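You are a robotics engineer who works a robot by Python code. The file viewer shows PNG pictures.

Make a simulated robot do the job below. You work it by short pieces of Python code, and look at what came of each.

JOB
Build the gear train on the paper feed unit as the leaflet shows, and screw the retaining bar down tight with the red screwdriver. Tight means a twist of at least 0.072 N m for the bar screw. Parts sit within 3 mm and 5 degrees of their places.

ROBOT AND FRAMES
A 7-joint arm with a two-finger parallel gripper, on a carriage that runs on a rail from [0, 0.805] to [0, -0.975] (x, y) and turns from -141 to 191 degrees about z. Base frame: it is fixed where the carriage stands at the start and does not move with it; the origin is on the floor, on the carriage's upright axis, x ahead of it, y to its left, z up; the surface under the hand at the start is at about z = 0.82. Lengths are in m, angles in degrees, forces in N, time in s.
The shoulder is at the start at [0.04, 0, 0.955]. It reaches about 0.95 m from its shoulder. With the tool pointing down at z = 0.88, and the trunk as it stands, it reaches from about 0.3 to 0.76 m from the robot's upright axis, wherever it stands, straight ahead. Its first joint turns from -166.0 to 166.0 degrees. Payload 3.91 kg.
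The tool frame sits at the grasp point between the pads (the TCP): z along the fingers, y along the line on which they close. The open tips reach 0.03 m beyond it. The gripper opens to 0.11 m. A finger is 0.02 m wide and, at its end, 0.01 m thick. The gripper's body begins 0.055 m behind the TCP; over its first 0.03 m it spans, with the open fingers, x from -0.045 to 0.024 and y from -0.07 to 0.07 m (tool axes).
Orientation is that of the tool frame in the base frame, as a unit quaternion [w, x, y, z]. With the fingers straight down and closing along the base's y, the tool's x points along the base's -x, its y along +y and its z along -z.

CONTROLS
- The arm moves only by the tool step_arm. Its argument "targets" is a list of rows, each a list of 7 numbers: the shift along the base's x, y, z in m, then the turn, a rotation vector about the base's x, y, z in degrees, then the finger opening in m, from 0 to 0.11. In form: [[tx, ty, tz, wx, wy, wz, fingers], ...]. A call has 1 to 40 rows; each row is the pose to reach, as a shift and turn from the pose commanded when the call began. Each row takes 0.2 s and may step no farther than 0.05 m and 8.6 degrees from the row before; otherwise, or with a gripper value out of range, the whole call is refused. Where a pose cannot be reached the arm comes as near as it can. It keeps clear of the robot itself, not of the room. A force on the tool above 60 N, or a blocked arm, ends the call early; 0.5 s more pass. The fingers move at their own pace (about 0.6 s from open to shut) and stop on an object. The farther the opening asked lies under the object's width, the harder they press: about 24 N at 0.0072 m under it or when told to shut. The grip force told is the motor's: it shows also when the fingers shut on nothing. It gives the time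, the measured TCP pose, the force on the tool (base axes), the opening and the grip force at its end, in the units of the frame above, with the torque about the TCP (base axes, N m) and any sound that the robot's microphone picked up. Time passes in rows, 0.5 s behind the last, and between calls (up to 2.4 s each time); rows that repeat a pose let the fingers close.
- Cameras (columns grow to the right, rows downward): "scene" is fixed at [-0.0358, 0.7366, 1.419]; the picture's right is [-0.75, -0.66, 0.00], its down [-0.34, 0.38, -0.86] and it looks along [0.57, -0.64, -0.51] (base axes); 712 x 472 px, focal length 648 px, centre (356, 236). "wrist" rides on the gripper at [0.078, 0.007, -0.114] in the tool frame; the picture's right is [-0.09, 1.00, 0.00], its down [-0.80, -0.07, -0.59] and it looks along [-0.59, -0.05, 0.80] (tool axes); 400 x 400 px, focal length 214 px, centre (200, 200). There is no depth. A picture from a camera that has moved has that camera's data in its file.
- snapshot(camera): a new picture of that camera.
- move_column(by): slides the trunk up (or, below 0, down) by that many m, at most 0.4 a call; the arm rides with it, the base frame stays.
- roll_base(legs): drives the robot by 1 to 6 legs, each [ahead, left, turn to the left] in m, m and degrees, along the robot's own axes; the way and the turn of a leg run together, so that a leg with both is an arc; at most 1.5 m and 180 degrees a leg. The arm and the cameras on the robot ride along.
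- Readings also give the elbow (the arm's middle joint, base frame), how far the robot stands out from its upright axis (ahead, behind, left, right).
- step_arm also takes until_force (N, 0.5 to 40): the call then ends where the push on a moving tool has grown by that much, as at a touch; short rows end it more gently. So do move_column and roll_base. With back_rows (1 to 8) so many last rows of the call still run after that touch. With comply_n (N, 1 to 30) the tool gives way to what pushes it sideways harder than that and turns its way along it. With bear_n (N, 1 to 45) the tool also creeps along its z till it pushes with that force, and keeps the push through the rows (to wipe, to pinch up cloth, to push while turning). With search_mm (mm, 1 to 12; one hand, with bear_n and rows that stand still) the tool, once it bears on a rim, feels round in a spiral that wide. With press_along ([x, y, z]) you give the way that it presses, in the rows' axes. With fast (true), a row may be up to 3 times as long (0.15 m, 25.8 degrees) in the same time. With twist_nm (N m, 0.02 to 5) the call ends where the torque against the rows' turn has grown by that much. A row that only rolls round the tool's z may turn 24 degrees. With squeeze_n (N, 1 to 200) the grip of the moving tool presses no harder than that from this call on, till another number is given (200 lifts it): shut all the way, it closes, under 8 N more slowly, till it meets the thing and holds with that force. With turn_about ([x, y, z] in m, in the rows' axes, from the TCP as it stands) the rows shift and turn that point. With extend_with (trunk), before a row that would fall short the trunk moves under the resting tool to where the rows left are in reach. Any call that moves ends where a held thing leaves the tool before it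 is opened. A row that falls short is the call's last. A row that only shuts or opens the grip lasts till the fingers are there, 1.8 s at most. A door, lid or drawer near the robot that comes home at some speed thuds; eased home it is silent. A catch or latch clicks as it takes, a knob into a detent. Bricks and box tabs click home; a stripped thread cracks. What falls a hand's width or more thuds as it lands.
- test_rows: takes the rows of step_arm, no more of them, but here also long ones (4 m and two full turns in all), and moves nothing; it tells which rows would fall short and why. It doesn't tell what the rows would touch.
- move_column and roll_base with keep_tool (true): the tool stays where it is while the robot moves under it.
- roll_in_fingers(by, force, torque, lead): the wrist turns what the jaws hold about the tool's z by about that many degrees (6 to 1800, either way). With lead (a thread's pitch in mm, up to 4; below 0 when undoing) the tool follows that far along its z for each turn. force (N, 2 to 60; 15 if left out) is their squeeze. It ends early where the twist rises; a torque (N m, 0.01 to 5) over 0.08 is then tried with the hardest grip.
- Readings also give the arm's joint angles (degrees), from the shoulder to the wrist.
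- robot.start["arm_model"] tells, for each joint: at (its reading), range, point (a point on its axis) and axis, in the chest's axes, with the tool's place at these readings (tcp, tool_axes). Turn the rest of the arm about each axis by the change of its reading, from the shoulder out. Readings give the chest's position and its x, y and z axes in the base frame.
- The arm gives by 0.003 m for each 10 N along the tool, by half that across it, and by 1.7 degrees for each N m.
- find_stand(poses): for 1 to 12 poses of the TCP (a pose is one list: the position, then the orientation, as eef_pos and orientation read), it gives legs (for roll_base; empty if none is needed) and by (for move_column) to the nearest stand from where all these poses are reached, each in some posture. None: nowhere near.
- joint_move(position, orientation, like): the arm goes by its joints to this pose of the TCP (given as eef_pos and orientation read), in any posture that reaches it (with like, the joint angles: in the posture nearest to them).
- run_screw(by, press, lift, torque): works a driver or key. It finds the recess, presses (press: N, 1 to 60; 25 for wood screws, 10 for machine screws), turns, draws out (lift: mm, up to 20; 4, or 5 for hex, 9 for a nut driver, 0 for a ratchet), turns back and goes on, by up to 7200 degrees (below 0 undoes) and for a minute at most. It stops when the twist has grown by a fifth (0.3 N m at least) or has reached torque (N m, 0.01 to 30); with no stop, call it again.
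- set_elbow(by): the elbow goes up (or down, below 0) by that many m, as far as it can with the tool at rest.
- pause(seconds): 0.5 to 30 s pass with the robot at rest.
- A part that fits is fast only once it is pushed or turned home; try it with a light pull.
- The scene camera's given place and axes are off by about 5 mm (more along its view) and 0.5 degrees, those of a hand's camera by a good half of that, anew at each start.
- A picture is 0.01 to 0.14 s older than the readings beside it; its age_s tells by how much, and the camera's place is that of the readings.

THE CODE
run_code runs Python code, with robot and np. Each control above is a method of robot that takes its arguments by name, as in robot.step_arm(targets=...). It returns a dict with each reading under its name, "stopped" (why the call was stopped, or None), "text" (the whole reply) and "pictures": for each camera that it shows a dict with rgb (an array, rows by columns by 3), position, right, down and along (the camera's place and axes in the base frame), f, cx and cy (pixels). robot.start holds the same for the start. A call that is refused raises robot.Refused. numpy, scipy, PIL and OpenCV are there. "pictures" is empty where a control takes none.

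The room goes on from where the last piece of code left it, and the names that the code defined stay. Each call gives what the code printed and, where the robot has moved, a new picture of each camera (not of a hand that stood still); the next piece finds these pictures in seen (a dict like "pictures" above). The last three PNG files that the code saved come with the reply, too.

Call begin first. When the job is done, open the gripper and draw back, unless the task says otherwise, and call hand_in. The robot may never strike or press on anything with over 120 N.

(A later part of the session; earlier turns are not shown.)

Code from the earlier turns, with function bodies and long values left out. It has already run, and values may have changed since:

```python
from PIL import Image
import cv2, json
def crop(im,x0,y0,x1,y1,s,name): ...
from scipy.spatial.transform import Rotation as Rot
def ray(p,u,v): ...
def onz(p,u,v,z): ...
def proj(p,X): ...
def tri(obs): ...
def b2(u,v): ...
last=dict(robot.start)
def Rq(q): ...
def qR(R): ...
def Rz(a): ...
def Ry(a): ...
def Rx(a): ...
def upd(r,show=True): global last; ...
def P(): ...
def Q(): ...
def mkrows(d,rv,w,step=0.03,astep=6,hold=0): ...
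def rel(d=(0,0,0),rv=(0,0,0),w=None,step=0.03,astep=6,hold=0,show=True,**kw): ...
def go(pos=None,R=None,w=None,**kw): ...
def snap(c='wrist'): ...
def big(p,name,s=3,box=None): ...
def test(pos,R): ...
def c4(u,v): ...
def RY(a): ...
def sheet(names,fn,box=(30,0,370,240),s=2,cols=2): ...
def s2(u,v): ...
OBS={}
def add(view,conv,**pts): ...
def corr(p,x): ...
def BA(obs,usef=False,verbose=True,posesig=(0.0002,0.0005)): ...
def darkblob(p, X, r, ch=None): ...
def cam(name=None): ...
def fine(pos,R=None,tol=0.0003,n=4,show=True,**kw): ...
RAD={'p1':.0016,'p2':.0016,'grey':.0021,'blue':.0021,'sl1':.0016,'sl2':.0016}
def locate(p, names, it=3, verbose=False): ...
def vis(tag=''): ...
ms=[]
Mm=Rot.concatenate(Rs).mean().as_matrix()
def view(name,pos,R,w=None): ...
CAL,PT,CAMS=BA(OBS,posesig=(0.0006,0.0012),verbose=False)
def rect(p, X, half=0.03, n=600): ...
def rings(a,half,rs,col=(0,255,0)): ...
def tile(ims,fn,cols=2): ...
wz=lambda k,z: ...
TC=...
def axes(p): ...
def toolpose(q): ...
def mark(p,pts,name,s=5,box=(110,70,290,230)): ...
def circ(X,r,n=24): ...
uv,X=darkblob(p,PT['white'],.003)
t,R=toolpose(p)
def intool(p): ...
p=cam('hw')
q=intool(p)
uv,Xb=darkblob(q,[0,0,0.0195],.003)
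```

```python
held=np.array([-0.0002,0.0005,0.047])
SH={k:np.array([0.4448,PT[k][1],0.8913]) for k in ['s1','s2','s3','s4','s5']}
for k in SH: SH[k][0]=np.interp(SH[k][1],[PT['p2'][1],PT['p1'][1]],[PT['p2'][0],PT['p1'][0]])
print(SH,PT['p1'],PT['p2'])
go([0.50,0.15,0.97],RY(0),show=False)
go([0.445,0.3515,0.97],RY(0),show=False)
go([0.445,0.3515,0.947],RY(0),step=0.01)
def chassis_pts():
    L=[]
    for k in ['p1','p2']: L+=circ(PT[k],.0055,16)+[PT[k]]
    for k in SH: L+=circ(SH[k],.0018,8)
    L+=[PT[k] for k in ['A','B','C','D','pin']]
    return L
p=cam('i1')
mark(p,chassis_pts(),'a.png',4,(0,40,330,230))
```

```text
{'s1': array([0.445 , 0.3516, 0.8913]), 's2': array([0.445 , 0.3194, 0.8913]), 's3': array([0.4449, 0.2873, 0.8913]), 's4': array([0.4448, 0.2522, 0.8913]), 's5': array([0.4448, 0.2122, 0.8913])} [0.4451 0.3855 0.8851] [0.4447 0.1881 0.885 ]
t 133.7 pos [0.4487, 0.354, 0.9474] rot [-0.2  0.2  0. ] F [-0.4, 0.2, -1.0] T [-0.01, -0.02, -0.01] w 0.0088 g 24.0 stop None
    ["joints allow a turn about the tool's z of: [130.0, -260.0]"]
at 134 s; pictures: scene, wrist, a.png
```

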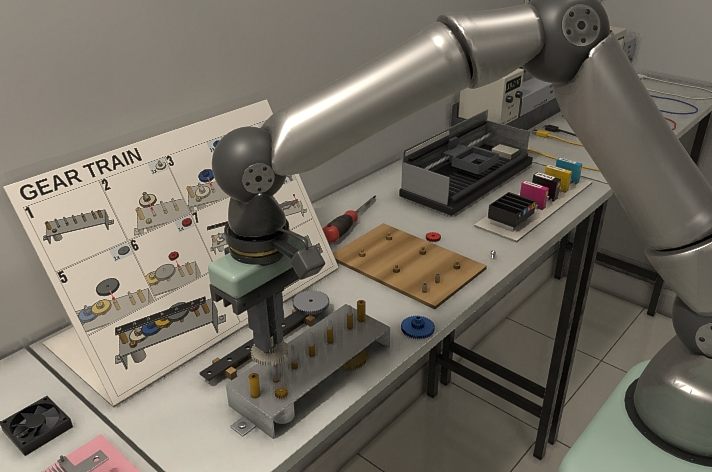

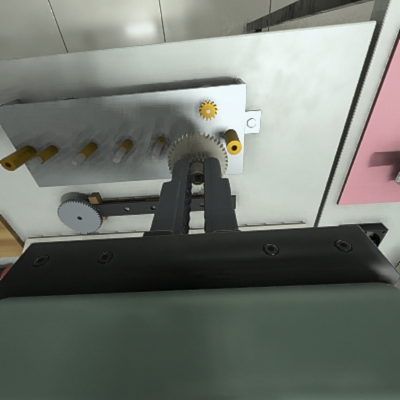

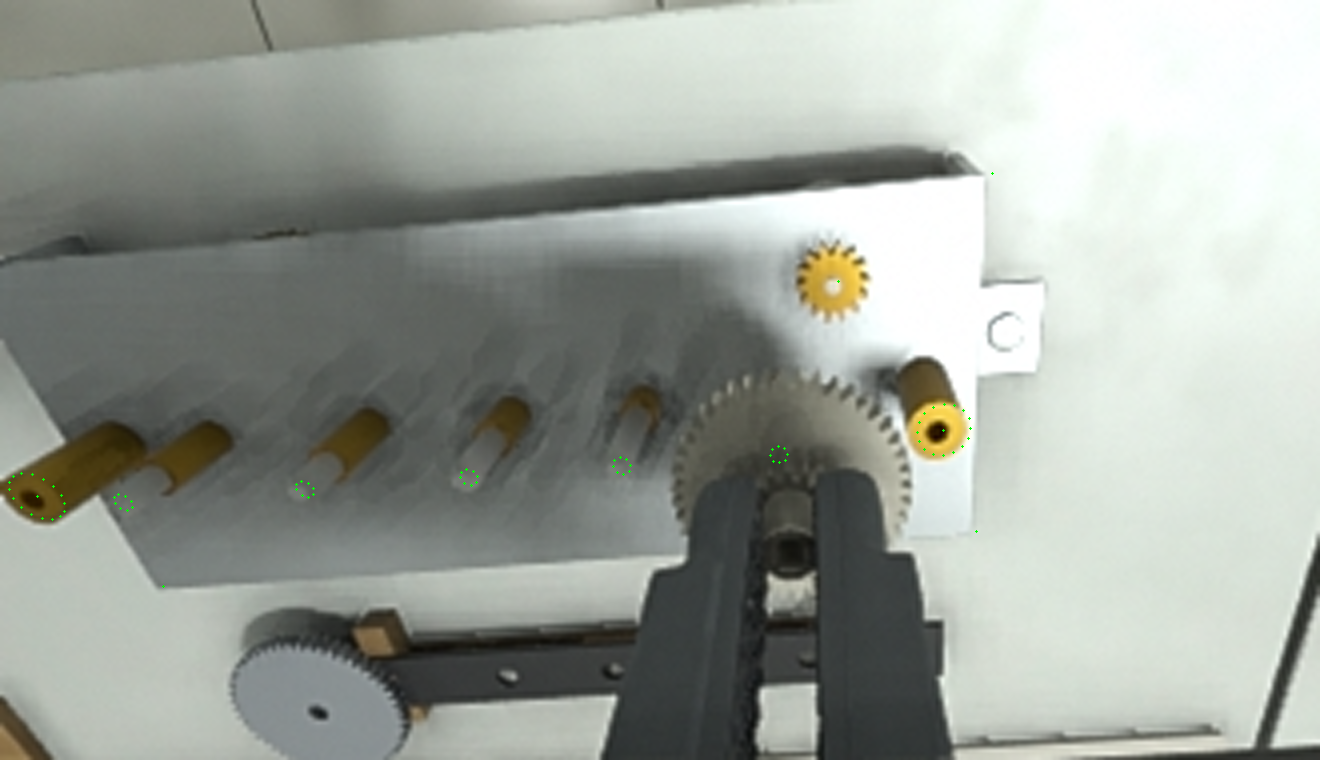

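```python
def align(target,off,names,R=None,tol=0.0005,n=6,z=None,verbose=True):
    # bring the tool point off over target (xy), TCP to height z
    for i in range(n):
        p=cam();q,dx=locate(p,names);t,Rt=toolpose(q)
        e=np.array(target)-(t+Rt.apply(off)); e[2]=0 if z is None else z-t[2]
        rv=np.zeros(3) if R is None else (R*Rt.inv()).as_rotvec(degrees=True)
        if verbose: print(i,'err mm',(e*1000).round(2),'tcp',t,'rot',rv.round(2),'dx',(dx*1000).round(1))
        if np.abs(e[:2]).max()<tol and abs(e[2])<0.0012 or i==n-1: break
        rel(e*(0.9 if i else 1),rv if np.linalg.norm(rv)>0.4 else (0,0,0),show=False)
    return q,t,Rt
q,t,Rt=align(SH['s1'],held,['p1','p2','grey'],R=RY(0),z=0.945)
a=mark(q,chassis_pts(),'a.png',4,(0,40,330,230))
a=mark(intool(q),circ([held[0],held[1],0.0195],.005)+circ([held[0],held[1],0.041],.0235,48),'b.png',8,(140,100,250,210))
```

```text
0 err mm [-2.2  -3.94 -1.29] tcp [0.4472 0.3554 0.9463] rot [ 0.36 -0.24  0.05] dx [-0.4  1.3 -0.2]
1 err mm [ 0.06 -0.15 -0.11] tcp [0.4447 0.3513 0.9451] rot [-0.01  0.12  0.04] dx [-0.   1.   0.7]
at 134 s; pictures: scene, wrist, a.png, b.png
```

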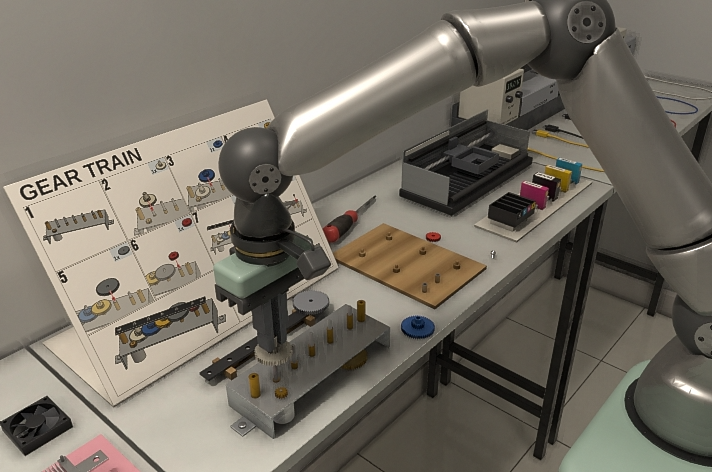

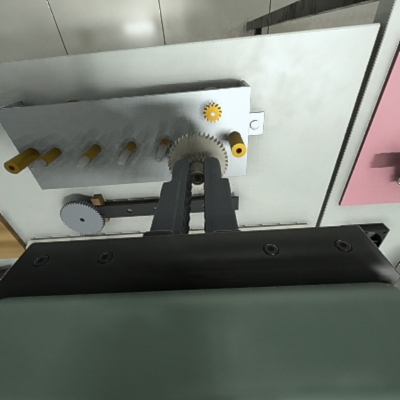

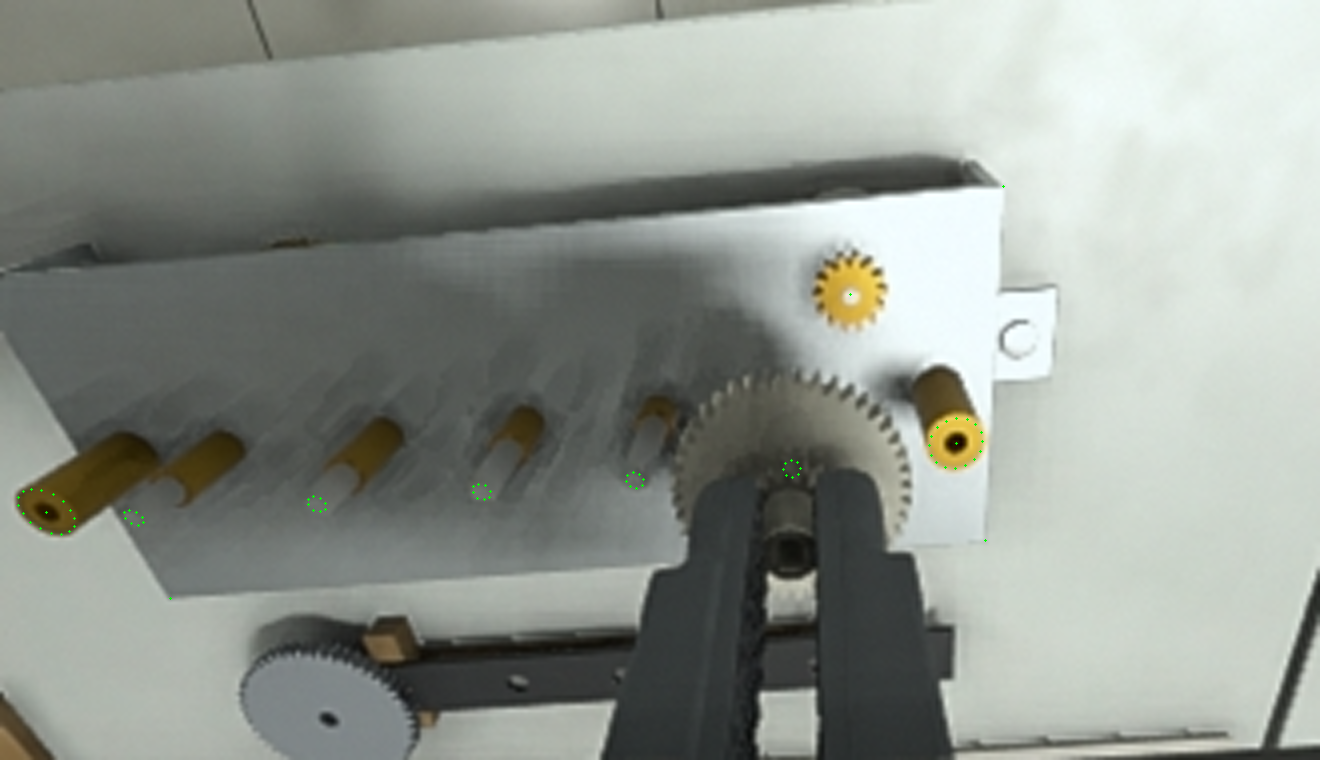

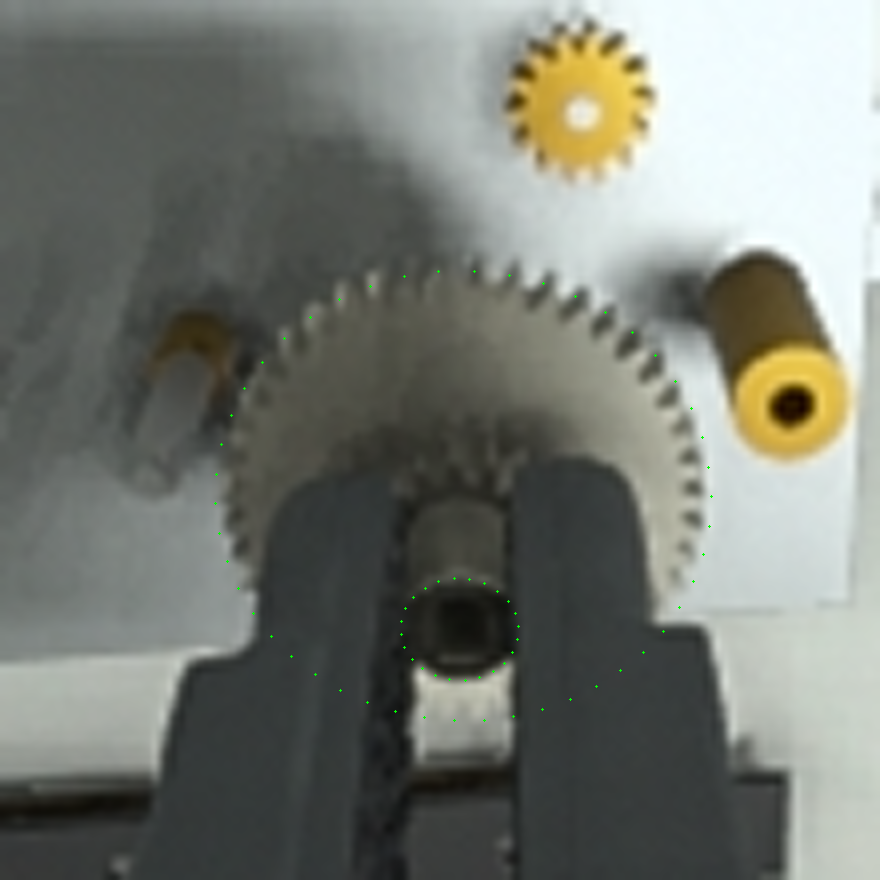

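```python
rel([0,0,-0.016],step=0.001,until_force=4,hold=2)
p=cam();q,dx=locate(p,['p1','grey']);t,Rt=toolpose(q);print(t,(t+Rt.apply(held)-SH['s1'])*1000)
a=mark(intool(q),circ([held[0],held[1],0.0195],.005)+circ([held[0],held[1],0.041],.0235,48),'b.png',8,(140,100,250,210))
```

```text
t 137.9 pos [0.4442, 0.3491, 0.9288] rot [ 0.1 -0.1  0. ] F [-0.7, 0.8, 0.2] T [-0.03, -0.01, 0.02] w 0.0088 g 23.8 stop stopped in row 16: the force on the tool changed by as much as was asked; the commanded pose now lies on the row's line, as far along as the tool got
    ["joints allow a turn about the tool's z of: [130.0, -260.0]", "stopped in row 16: the force on the tool changed by as much as was asked; the commanded pose now lies on the row's line, as far along as the tool got"]
[0.445  0.3505 0.9295] [ 0.2743 -0.5202 -8.825 ]
at 138 s; pictures: scene, wrist, b.png
```

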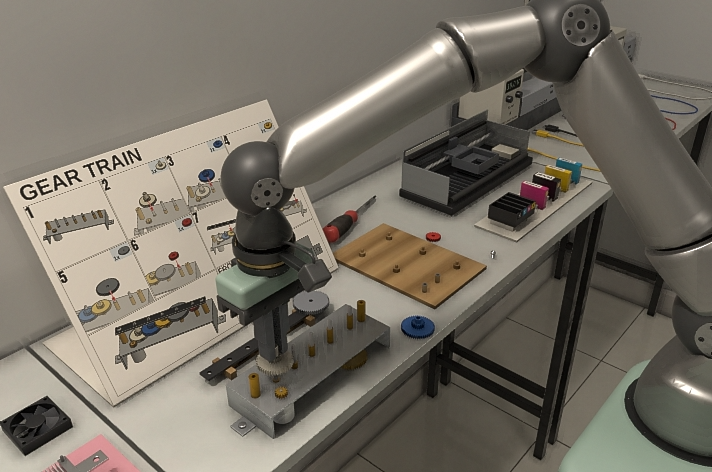

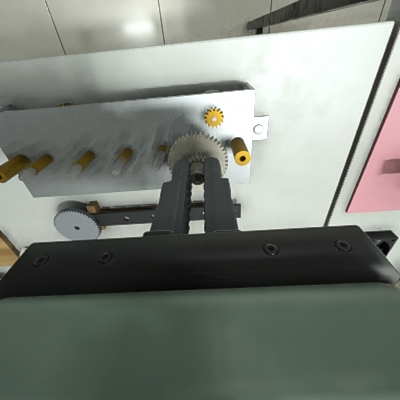

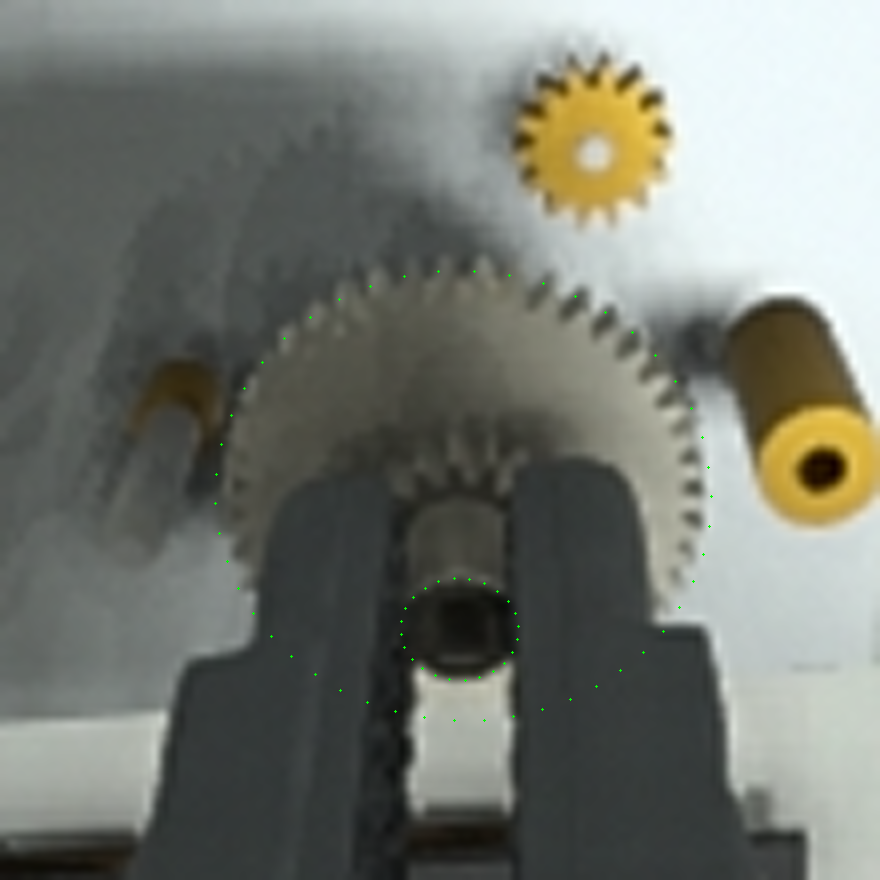

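```python
rel([0,0.0003,-0.03],step=0.001,until_force=7,hold=2)
p=cam();q,dx=locate(p,['p1','grey']);t,Rt=toolpose(q);print(t,(t+Rt.apply(held)-SH['s1'])*1000)
a=mark(intool(q),circ([held[0],held[1],0.0195],.005)+circ([held[0],held[1],0.041],.0235,48),'b.png',8,(140,100,270,210))
```

```text
t 144.7 pos [0.4437, 0.35, 0.9019] rot [ 0.  -0.2  0. ] F [1.6, -1.9, 2.3] T [-0.04, -0.02, -0.02] w 0.0088 g 23.9 stop None
    ['mean force: [1.0, -1.28, 2.72]', "joints allow a turn about the tool's z of: [180.0, -260.0]"]
[0.4427 0.3502 0.9066] [ -2.0255  -1.0977 -31.6731]
at 145 s; pictures: scene, wrist, b.png
```

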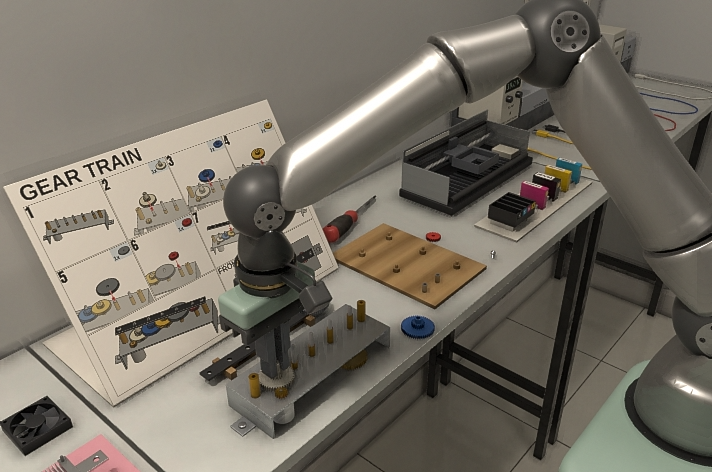

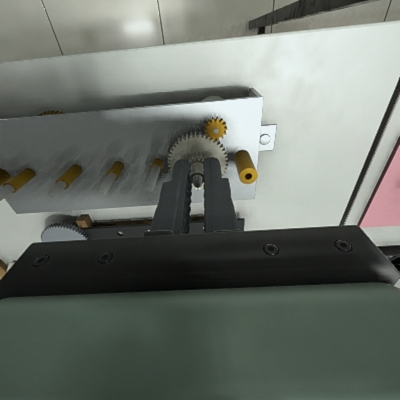

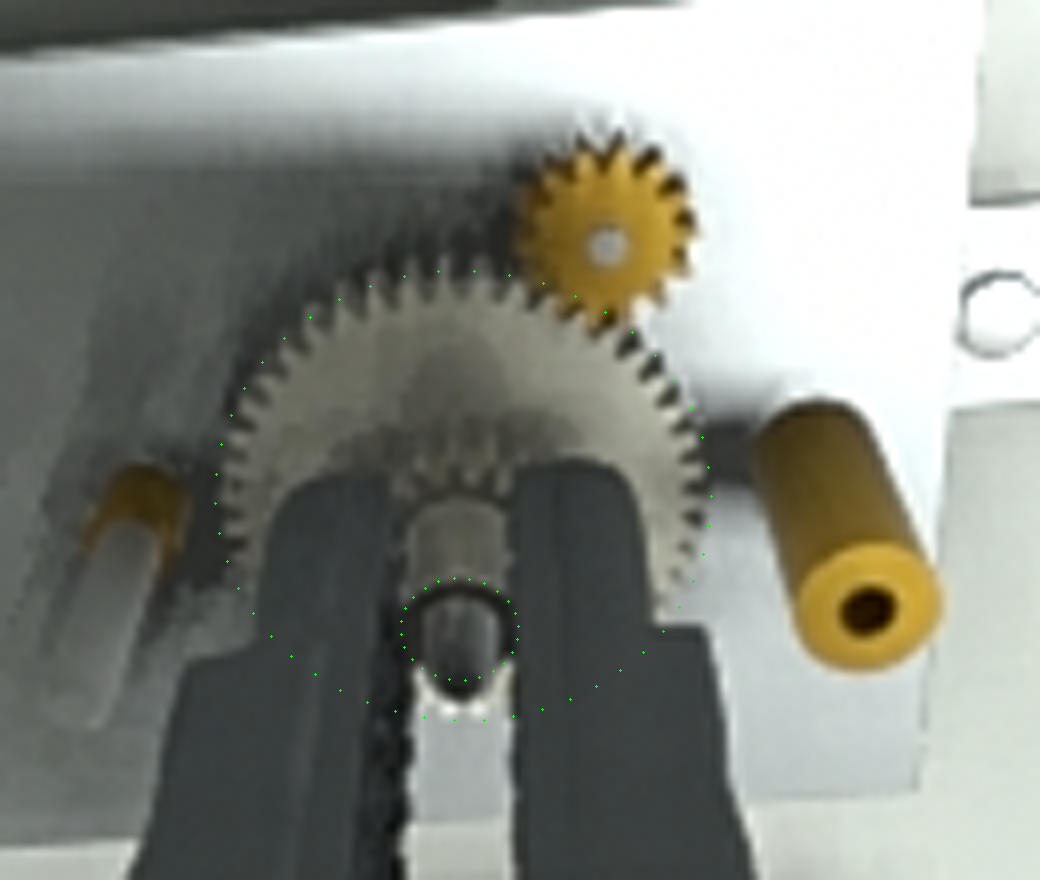

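```python
rel(hold=5,bear_n=5)
rel(w=0.022,hold=2)
rel([0,0,0.035],step=0.01)
go([0.44,0.33,0.945],RY(0),w=0.08,show=False)
p=cam('aw');q,dx=locate(p,['p1','p2','grey'])
mark(q,chassis_pts()+circ([*SH['s1'][:2],0.8825],.005)+circ([*SH['s1'][:2],0.862],.0235,48),'a.png',7,(140,90,290,210))
big(snap('scene'),'b.png',8,(225,330,335,440))
```

```text
t 146.1 pos [0.4436, 0.3499, 0.902] rot [ 0.2 -0.3  0. ] F [3.7, 0.8, 4.4] T [0.0, -0.05, 0.0] w 0.0088 g 24.0 stop None
    ['mean force: [3.38, -0.13, 5.08]', "joints allow a turn about the tool's z of: [180.0, -260.0]"]
t 147.5 pos [0.4437, 0.3498, 0.902] rot [ 0.2 -0.3  0. ] F [0.0, 0.1, -0.6] T [-0.01, -0.03, -0.01] w 0.0222 g 0.1 stop None
    ['mean force: [0.39, 0.07, -0.05]', "joints allow a turn about the tool's z of: [180.0, -260.0]"]
t 148.8 pos [0.4427, 0.3497, 0.9375] rot [0.1 0.  0.5] F [-0.3, 0.0, -0.1] T [0.01, -0.03, 0.03] w 0.0222 g 0.1 stop None
    ["joints allow a turn about the tool's z of: [130.0, -260.0]"]
at 150 s; pictures: scene, wrist, a.png, b.png
```

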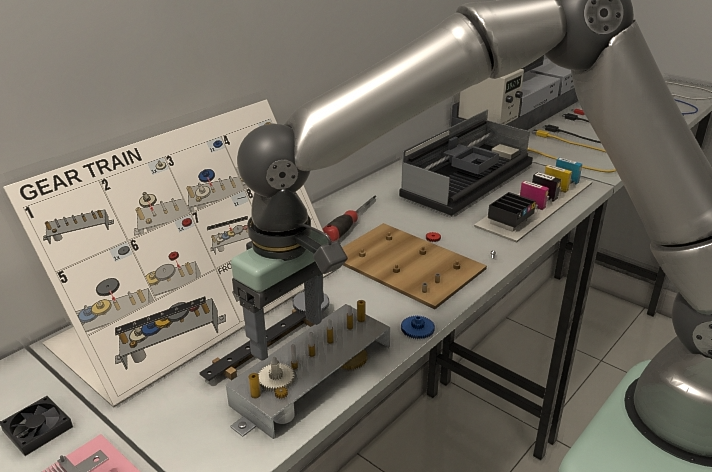

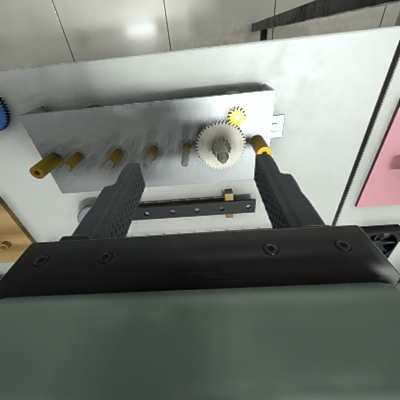

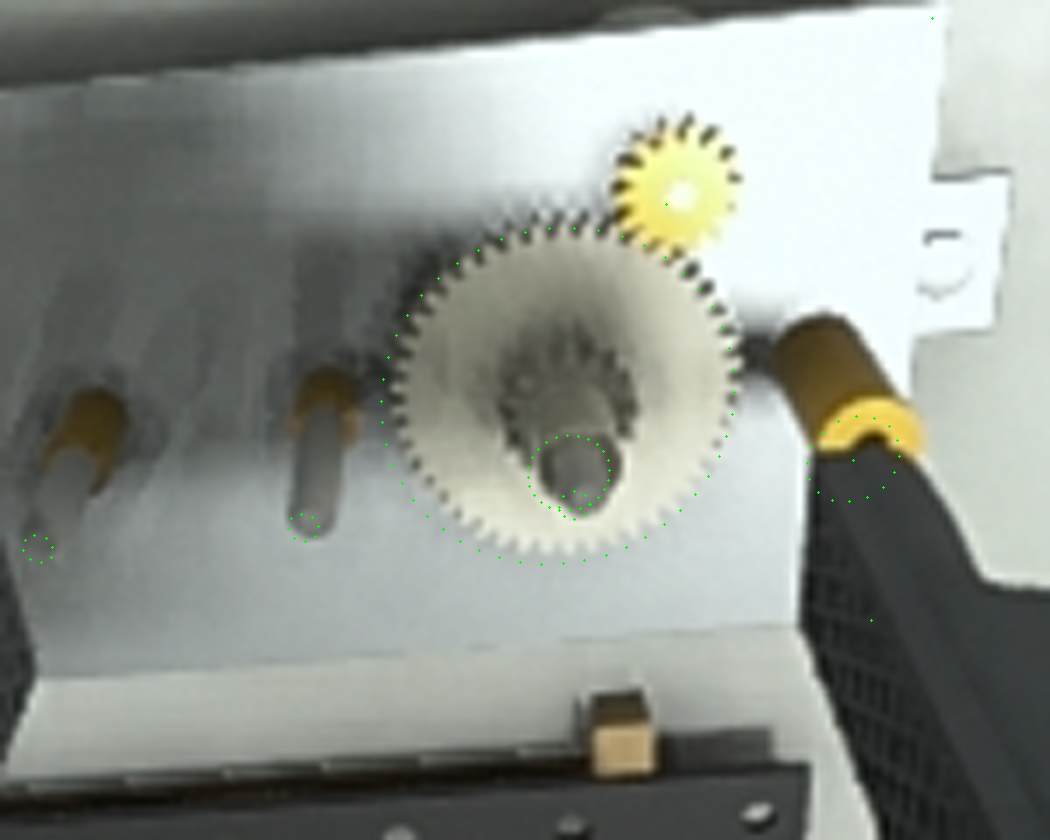

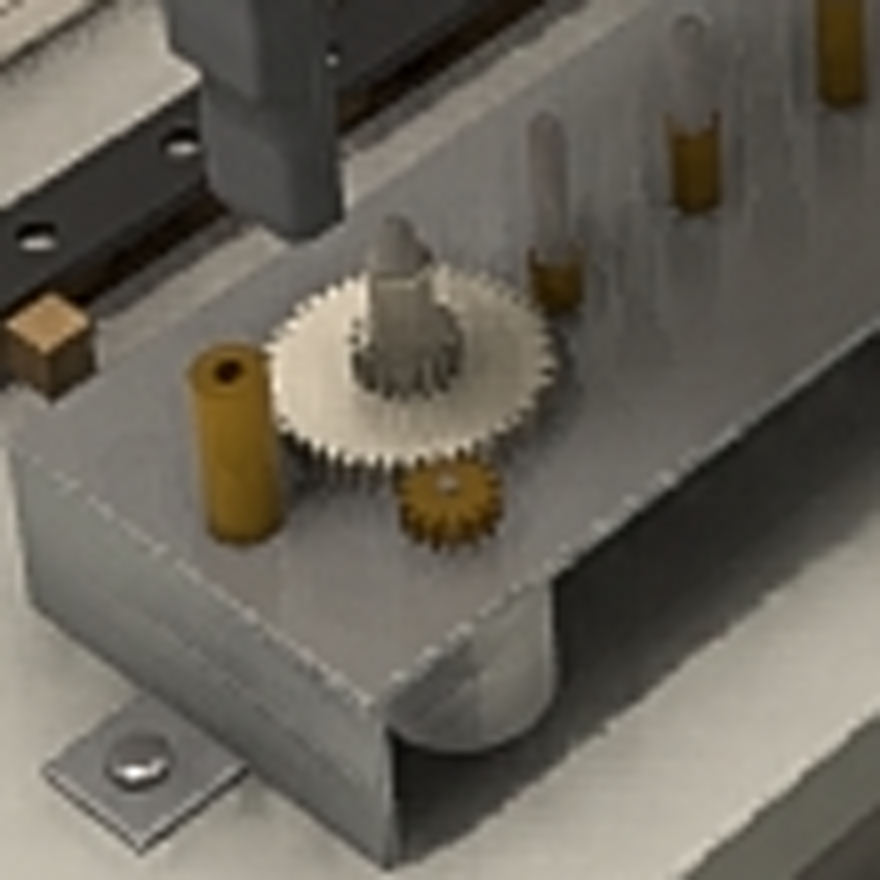

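```python
go([0.41,0.115,0.945],RY(0),w=0.03,show=False)
go([0.3975,0.115,0.885],RY(0),step=0.015)
def over(name,zt,r=.003,ch=2,n=3,tol=0.0005):
    for i in range(n):
        p=cam();t,R=toolpose(p)
        uv,X=darkblob(p,PT[name],r,ch);print(X,t,((X-t)*1000).round(1))
        e=np.array([X[0]-t[0],X[1]-t[1],zt-t[2]])
        if (np.abs(e[:2]).max()<tol and abs(e[2])<0.001) or i==n-1: break
        rel(e,step=0.005,until_force=5,show=False)
        if last['stopped']: print(last['stopped'])
    return p,X,t
p,X,t=over('blue',0.8635)
mark(p,circ(X,.005),'a.png',8,(140,100,250,210))
```

```text
t 153.1 pos [0.3957, 0.1151, 0.8855] rot [0.1 0.1 0.3] F [0.6, 0.7, 0.2] T [0.0, -0.01, 0.01] w 0.0304 g 0.1 stop None
    ["joints allow a turn about the tool's z of: [150.0, -250.0]"]
[0.3976 0.1139 0.8389] [0.3965 0.1144 0.8844] [  1.1  -0.5 -45.5]
[0.3979 0.1149 0.8389] [0.3983 0.1155 0.8631] [ -0.4  -0.6 -24.2]
[0.3991 0.1151 0.8389] [0.3999 0.1156 0.8633] [ -0.8  -0.5 -24.4]
at 155 s; pictures: scene, wrist, a.png
```

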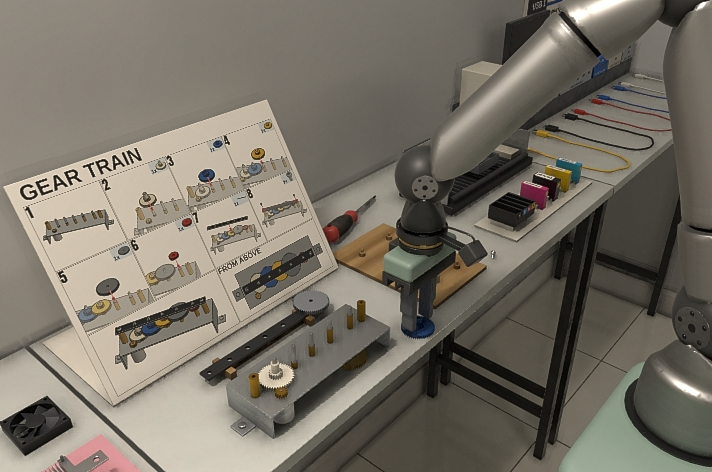

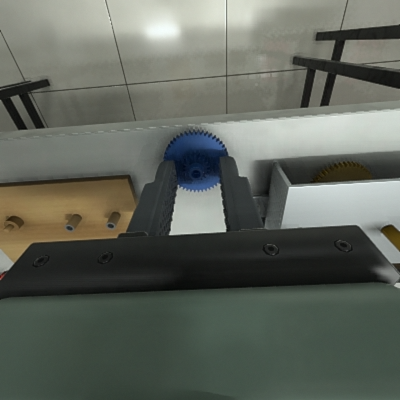

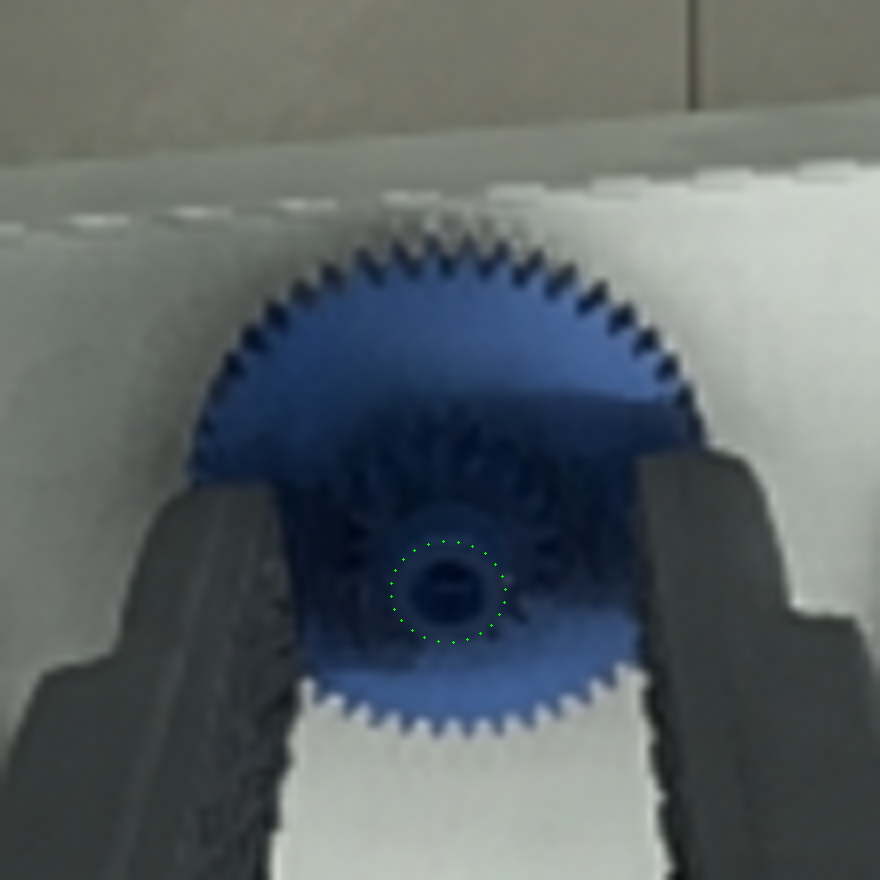

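```python
rel([-0.0006,-0.0003,0],w=0.02,hold=1,show=False)
rel(w=0.0,hold=2)
rel([0,0,0.02],step=0.007)
rel([0.01,0,0.06])
p=cam('hb');q=intool(p)
uv,Xb=darkblob(q,[0,0,0.0245],.003,2);print(Xb)
a=mark(q,circ([0,0.0005,0.0245],.005)+circ([0,0.0005,0.0375],.025,48),'a.png',8,(140,100,250,210))
```

```text
t 156.8 pos [0.3988, 0.1146, 0.8629] rot [0.1 0.1 0.3] F [0.4, 0.3, 0.1] T [0.01, 0.01, 0.02] w 0.0089 g 23.7 stop None
    ['mean force: [-0.29, 0.08, -0.04]', "joints allow a turn about the tool's z of: [150.0, -250.0]"]
t 157.7 pos [0.3978, 0.1133, 0.8818] rot [0.1 0.1 0.3] F [0.9, -0.1, -0.7] T [0.02, 0.01, -0.02] w 0.0089 g 24.5 stop None
    ["joints allow a turn about the tool's z of: [150.0, -250.0]"]
t 158.8 pos [0.4081, 0.1137, 0.943] rot [0.1 0.1 0.3] F [0.3, -0.9, -0.4] T [-0.02, 0.01, 0.02] w 0.0089 g 24.0 stop None
    ["joints allow a turn about the tool's z of: [150.0, -260.0]"]
[0.0006 0.0007 0.0245]
at 159 s; pictures: scene, wrist, a.png
```

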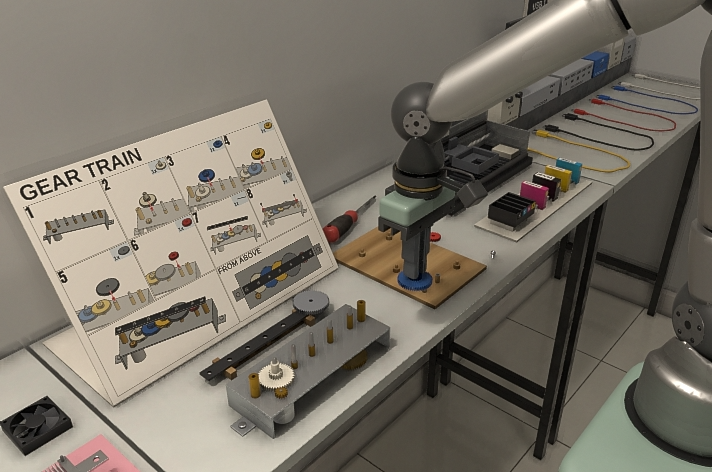

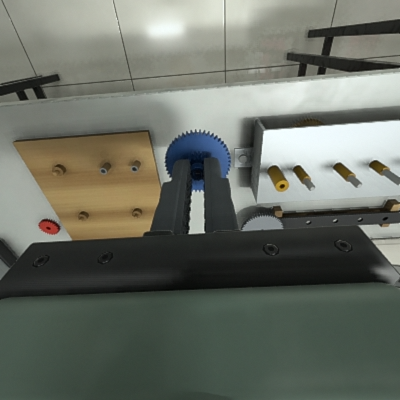

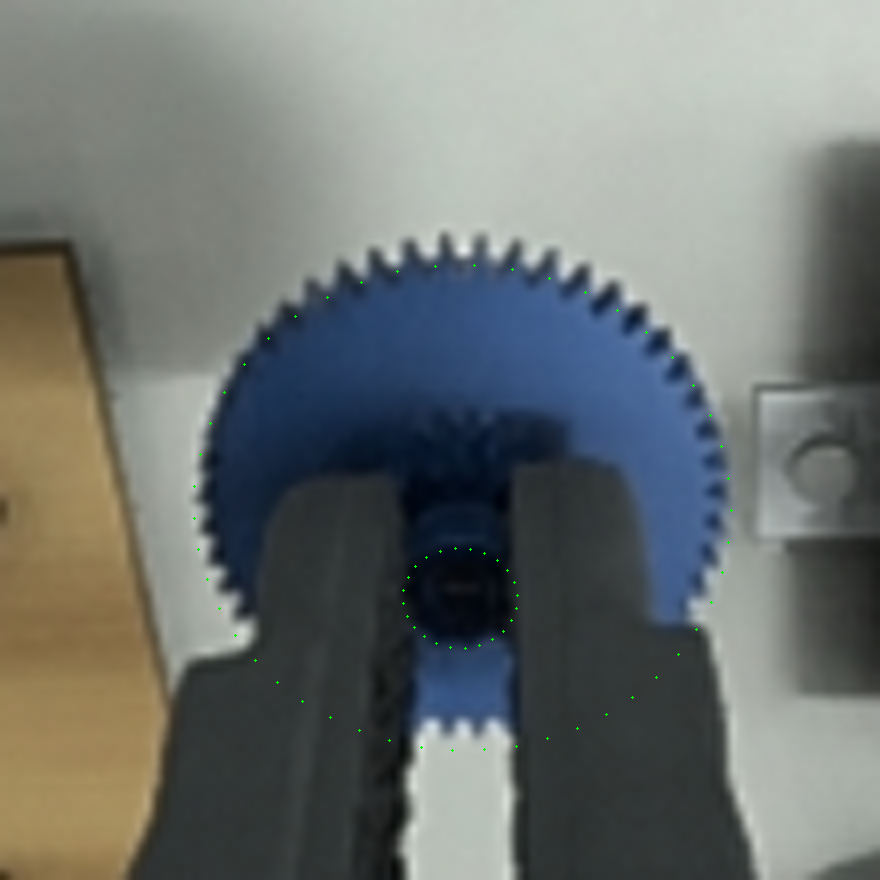

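```python
held=np.array([0.0006,0.0005,0.044])
go([0.43,0.20,0.965],RY(0),show=False)
go([0.445,0.319,0.965],RY(0),show=False)
go([0.445,0.319,0.943],RY(0),step=0.01,show=False)
q,t,Rt=align(SH['s2'],held,['p1','p2','grey'],R=RY(0),z=0.941)
a=mark(q,chassis_pts(),'a.png',4,(0,40,330,230))
```

```text
0 err mm [ 0.7  -2.54 -2.9 ] tcp [0.4447 0.3212 0.9439] rot [-0.31  0.17  0.22] dx [-0.2  0.  -0.5]
1 err mm [-0.23 -0.49  0.94] tcp [0.4459 0.3195 0.9401] rot [ 0.12 -0.15 -0.31] dx [ 0.1  0.7 -1.6]
at 163 s; pictures: scene, wrist, a.png
```

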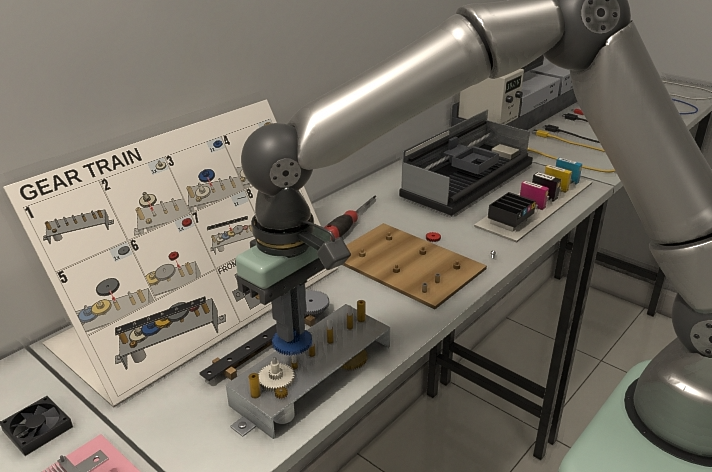

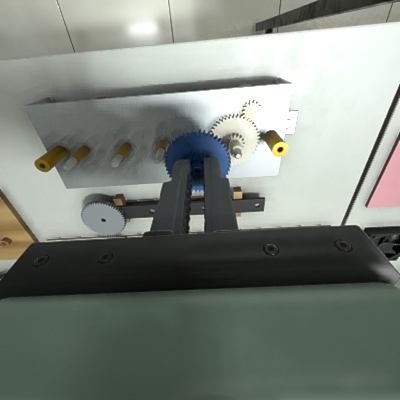

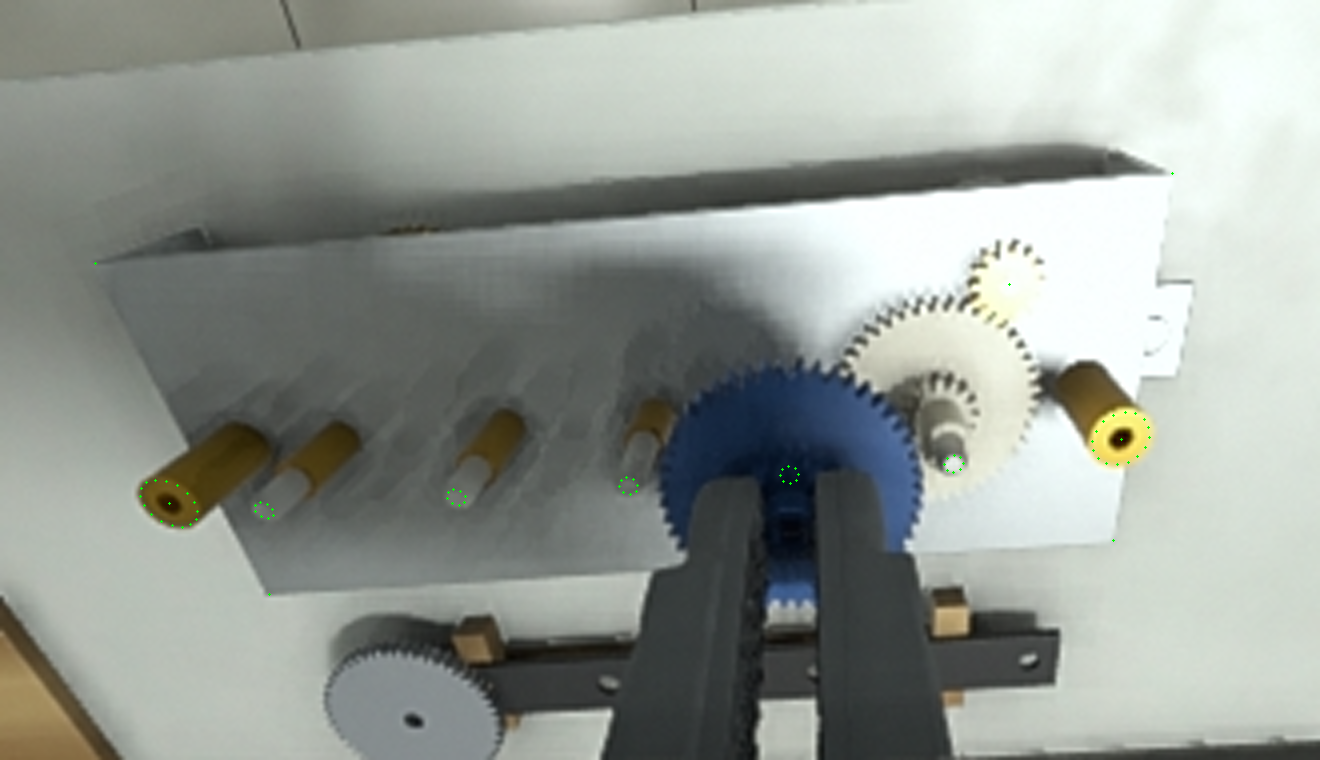

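```python
def check(sh,names=('p1','p2'),ring=None,name='b.png'):
    p=cam();q,dx=locate(p,list(names));t,Rt=toolpose(q);print('tcp',t,'dx',(dx*1000).round(1),'off',((t+Rt.apply(held)-sh)*1000).round(1))
    mark(q,chassis_pts(),name,7,(120,95,280,215))
    return q,t,Rt
rel([0,-0.0003,-0.013],step=0.001,until_force=5,hold=2)
q,t,Rt=check(SH['s2'])
if t[2]<0.931:
    rel([0,0,0.906-t[2]],step=0.001,until_force=6,hold=2)
    q,t,Rt=check(SH['s2'])
```

```text
t 166.6 pos [0.4459, 0.3184, 0.9258] rot [0.  0.3 0.5] F [-2.3, 2.6, 0.9] T [0.04, 0.07, -0.03] w 0.0089 g 24.3 stop None
    ['mean force: [-2.0, 2.3, 0.81]', "joints allow a turn about the tool's z of: [130.0, -260.0]"]
tcp [0.446  0.3186 0.9264] dx [-0.4  0.6 -0.5] off [ 0.2 -0.3 -8.9]
t 171.5 pos [0.4459, 0.3172, 0.9096] rot [-0.1  0.2  0.5] F [-0.4, 0.1, -1.0] T [0.06, 0.01, 0.03] w 0.0089 g 23.9 stop stopped in row 22: the force on the tool changed by as much as was asked; the commanded pose now lies on the row's line, as far along as the tool got
    ["joints allow a turn about the tool's z of: [130.0, -260.0]", "stopped in row 22: the force on the tool changed by as much as was asked; the commanded pose now lies on the row's line, as far along as the tool got"]
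tcp [0.4457 0.3184 0.9087] dx [-0.5 -0.6 -0.6] off [  0.   -0.5 -26.6]
at 172 s; pictures: scene, wrist, b.png
```

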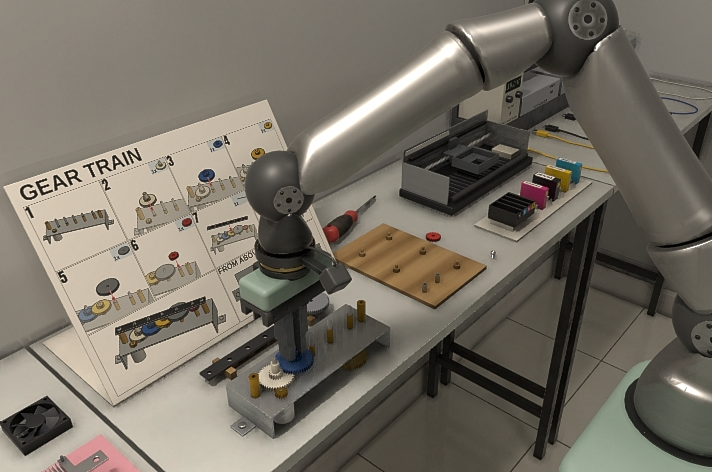

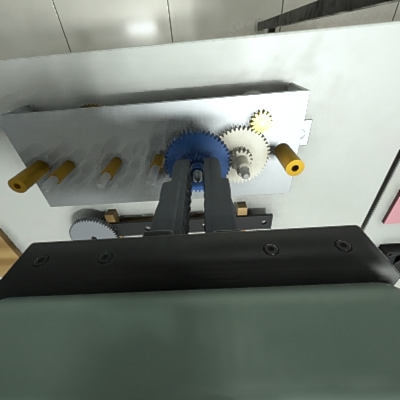

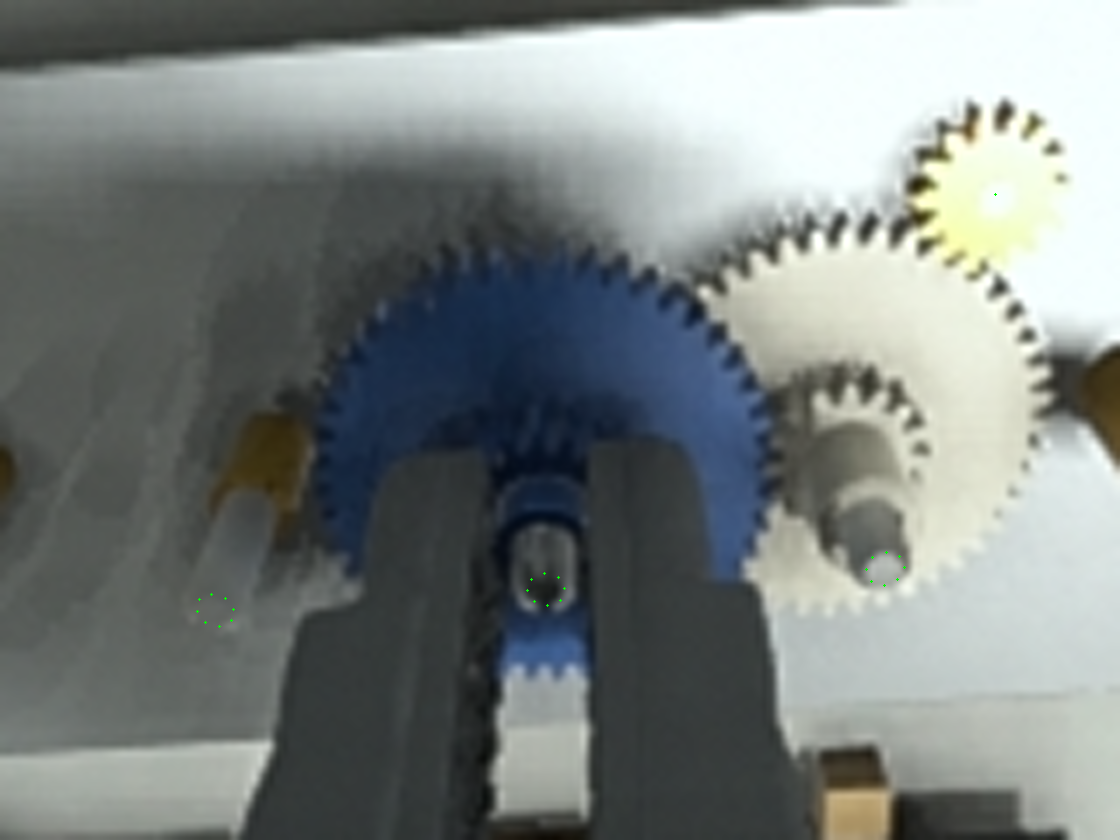

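```python
rel(hold=4,bear_n=4)
q1,t,Rt=check(SH['s2'],name='a.png')
rel(rv=(0,0,-6),astep=1,hold=2,bear_n=4)
q2,t,Rt=check(SH['s2'])
X=np.array([*SH['s1'][:2],0.862])+[-0.005,-0.01,0]
tile([rect(q1,X,.04),rect(q2,X,.04)],'a.png')
```

```text
t 172.8 pos [0.4458, 0.3173, 0.9096] rot [-0.1  0.2  0.5] F [0.2, 0.8, 2.0] T [0.03, -0.01, 0.03] w 0.0089 g 23.6 stop None
    ['mean force: [-0.41, -0.12, 3.82]', "joints allow a turn about the tool's z of: [130.0, -260.0]"]
tcp [0.4457 0.3185 0.9087] dx [-0.5 -0.7 -0.7] off [  0.1  -0.5 -26.6]
t 174.7 pos [0.4458, 0.3173, 0.9096] rot [ 0.1  0.  -5.6] F [0.1, -0.1, 5.5] T [-0.02, 0.01, 0.0] w 0.0089 g 24.1 stop None
    ['mean force: [-0.48, -0.54, 3.73]', "joints allow a turn about the tool's z of: [120.0, -270.0]"]
tcp [0.4457 0.3186 0.9086] dx [ 0.3  0.6 -0.3] off [  0.2  -0.2 -26.7]
at 175 s; pictures: scene, wrist, b.png, a.png
```

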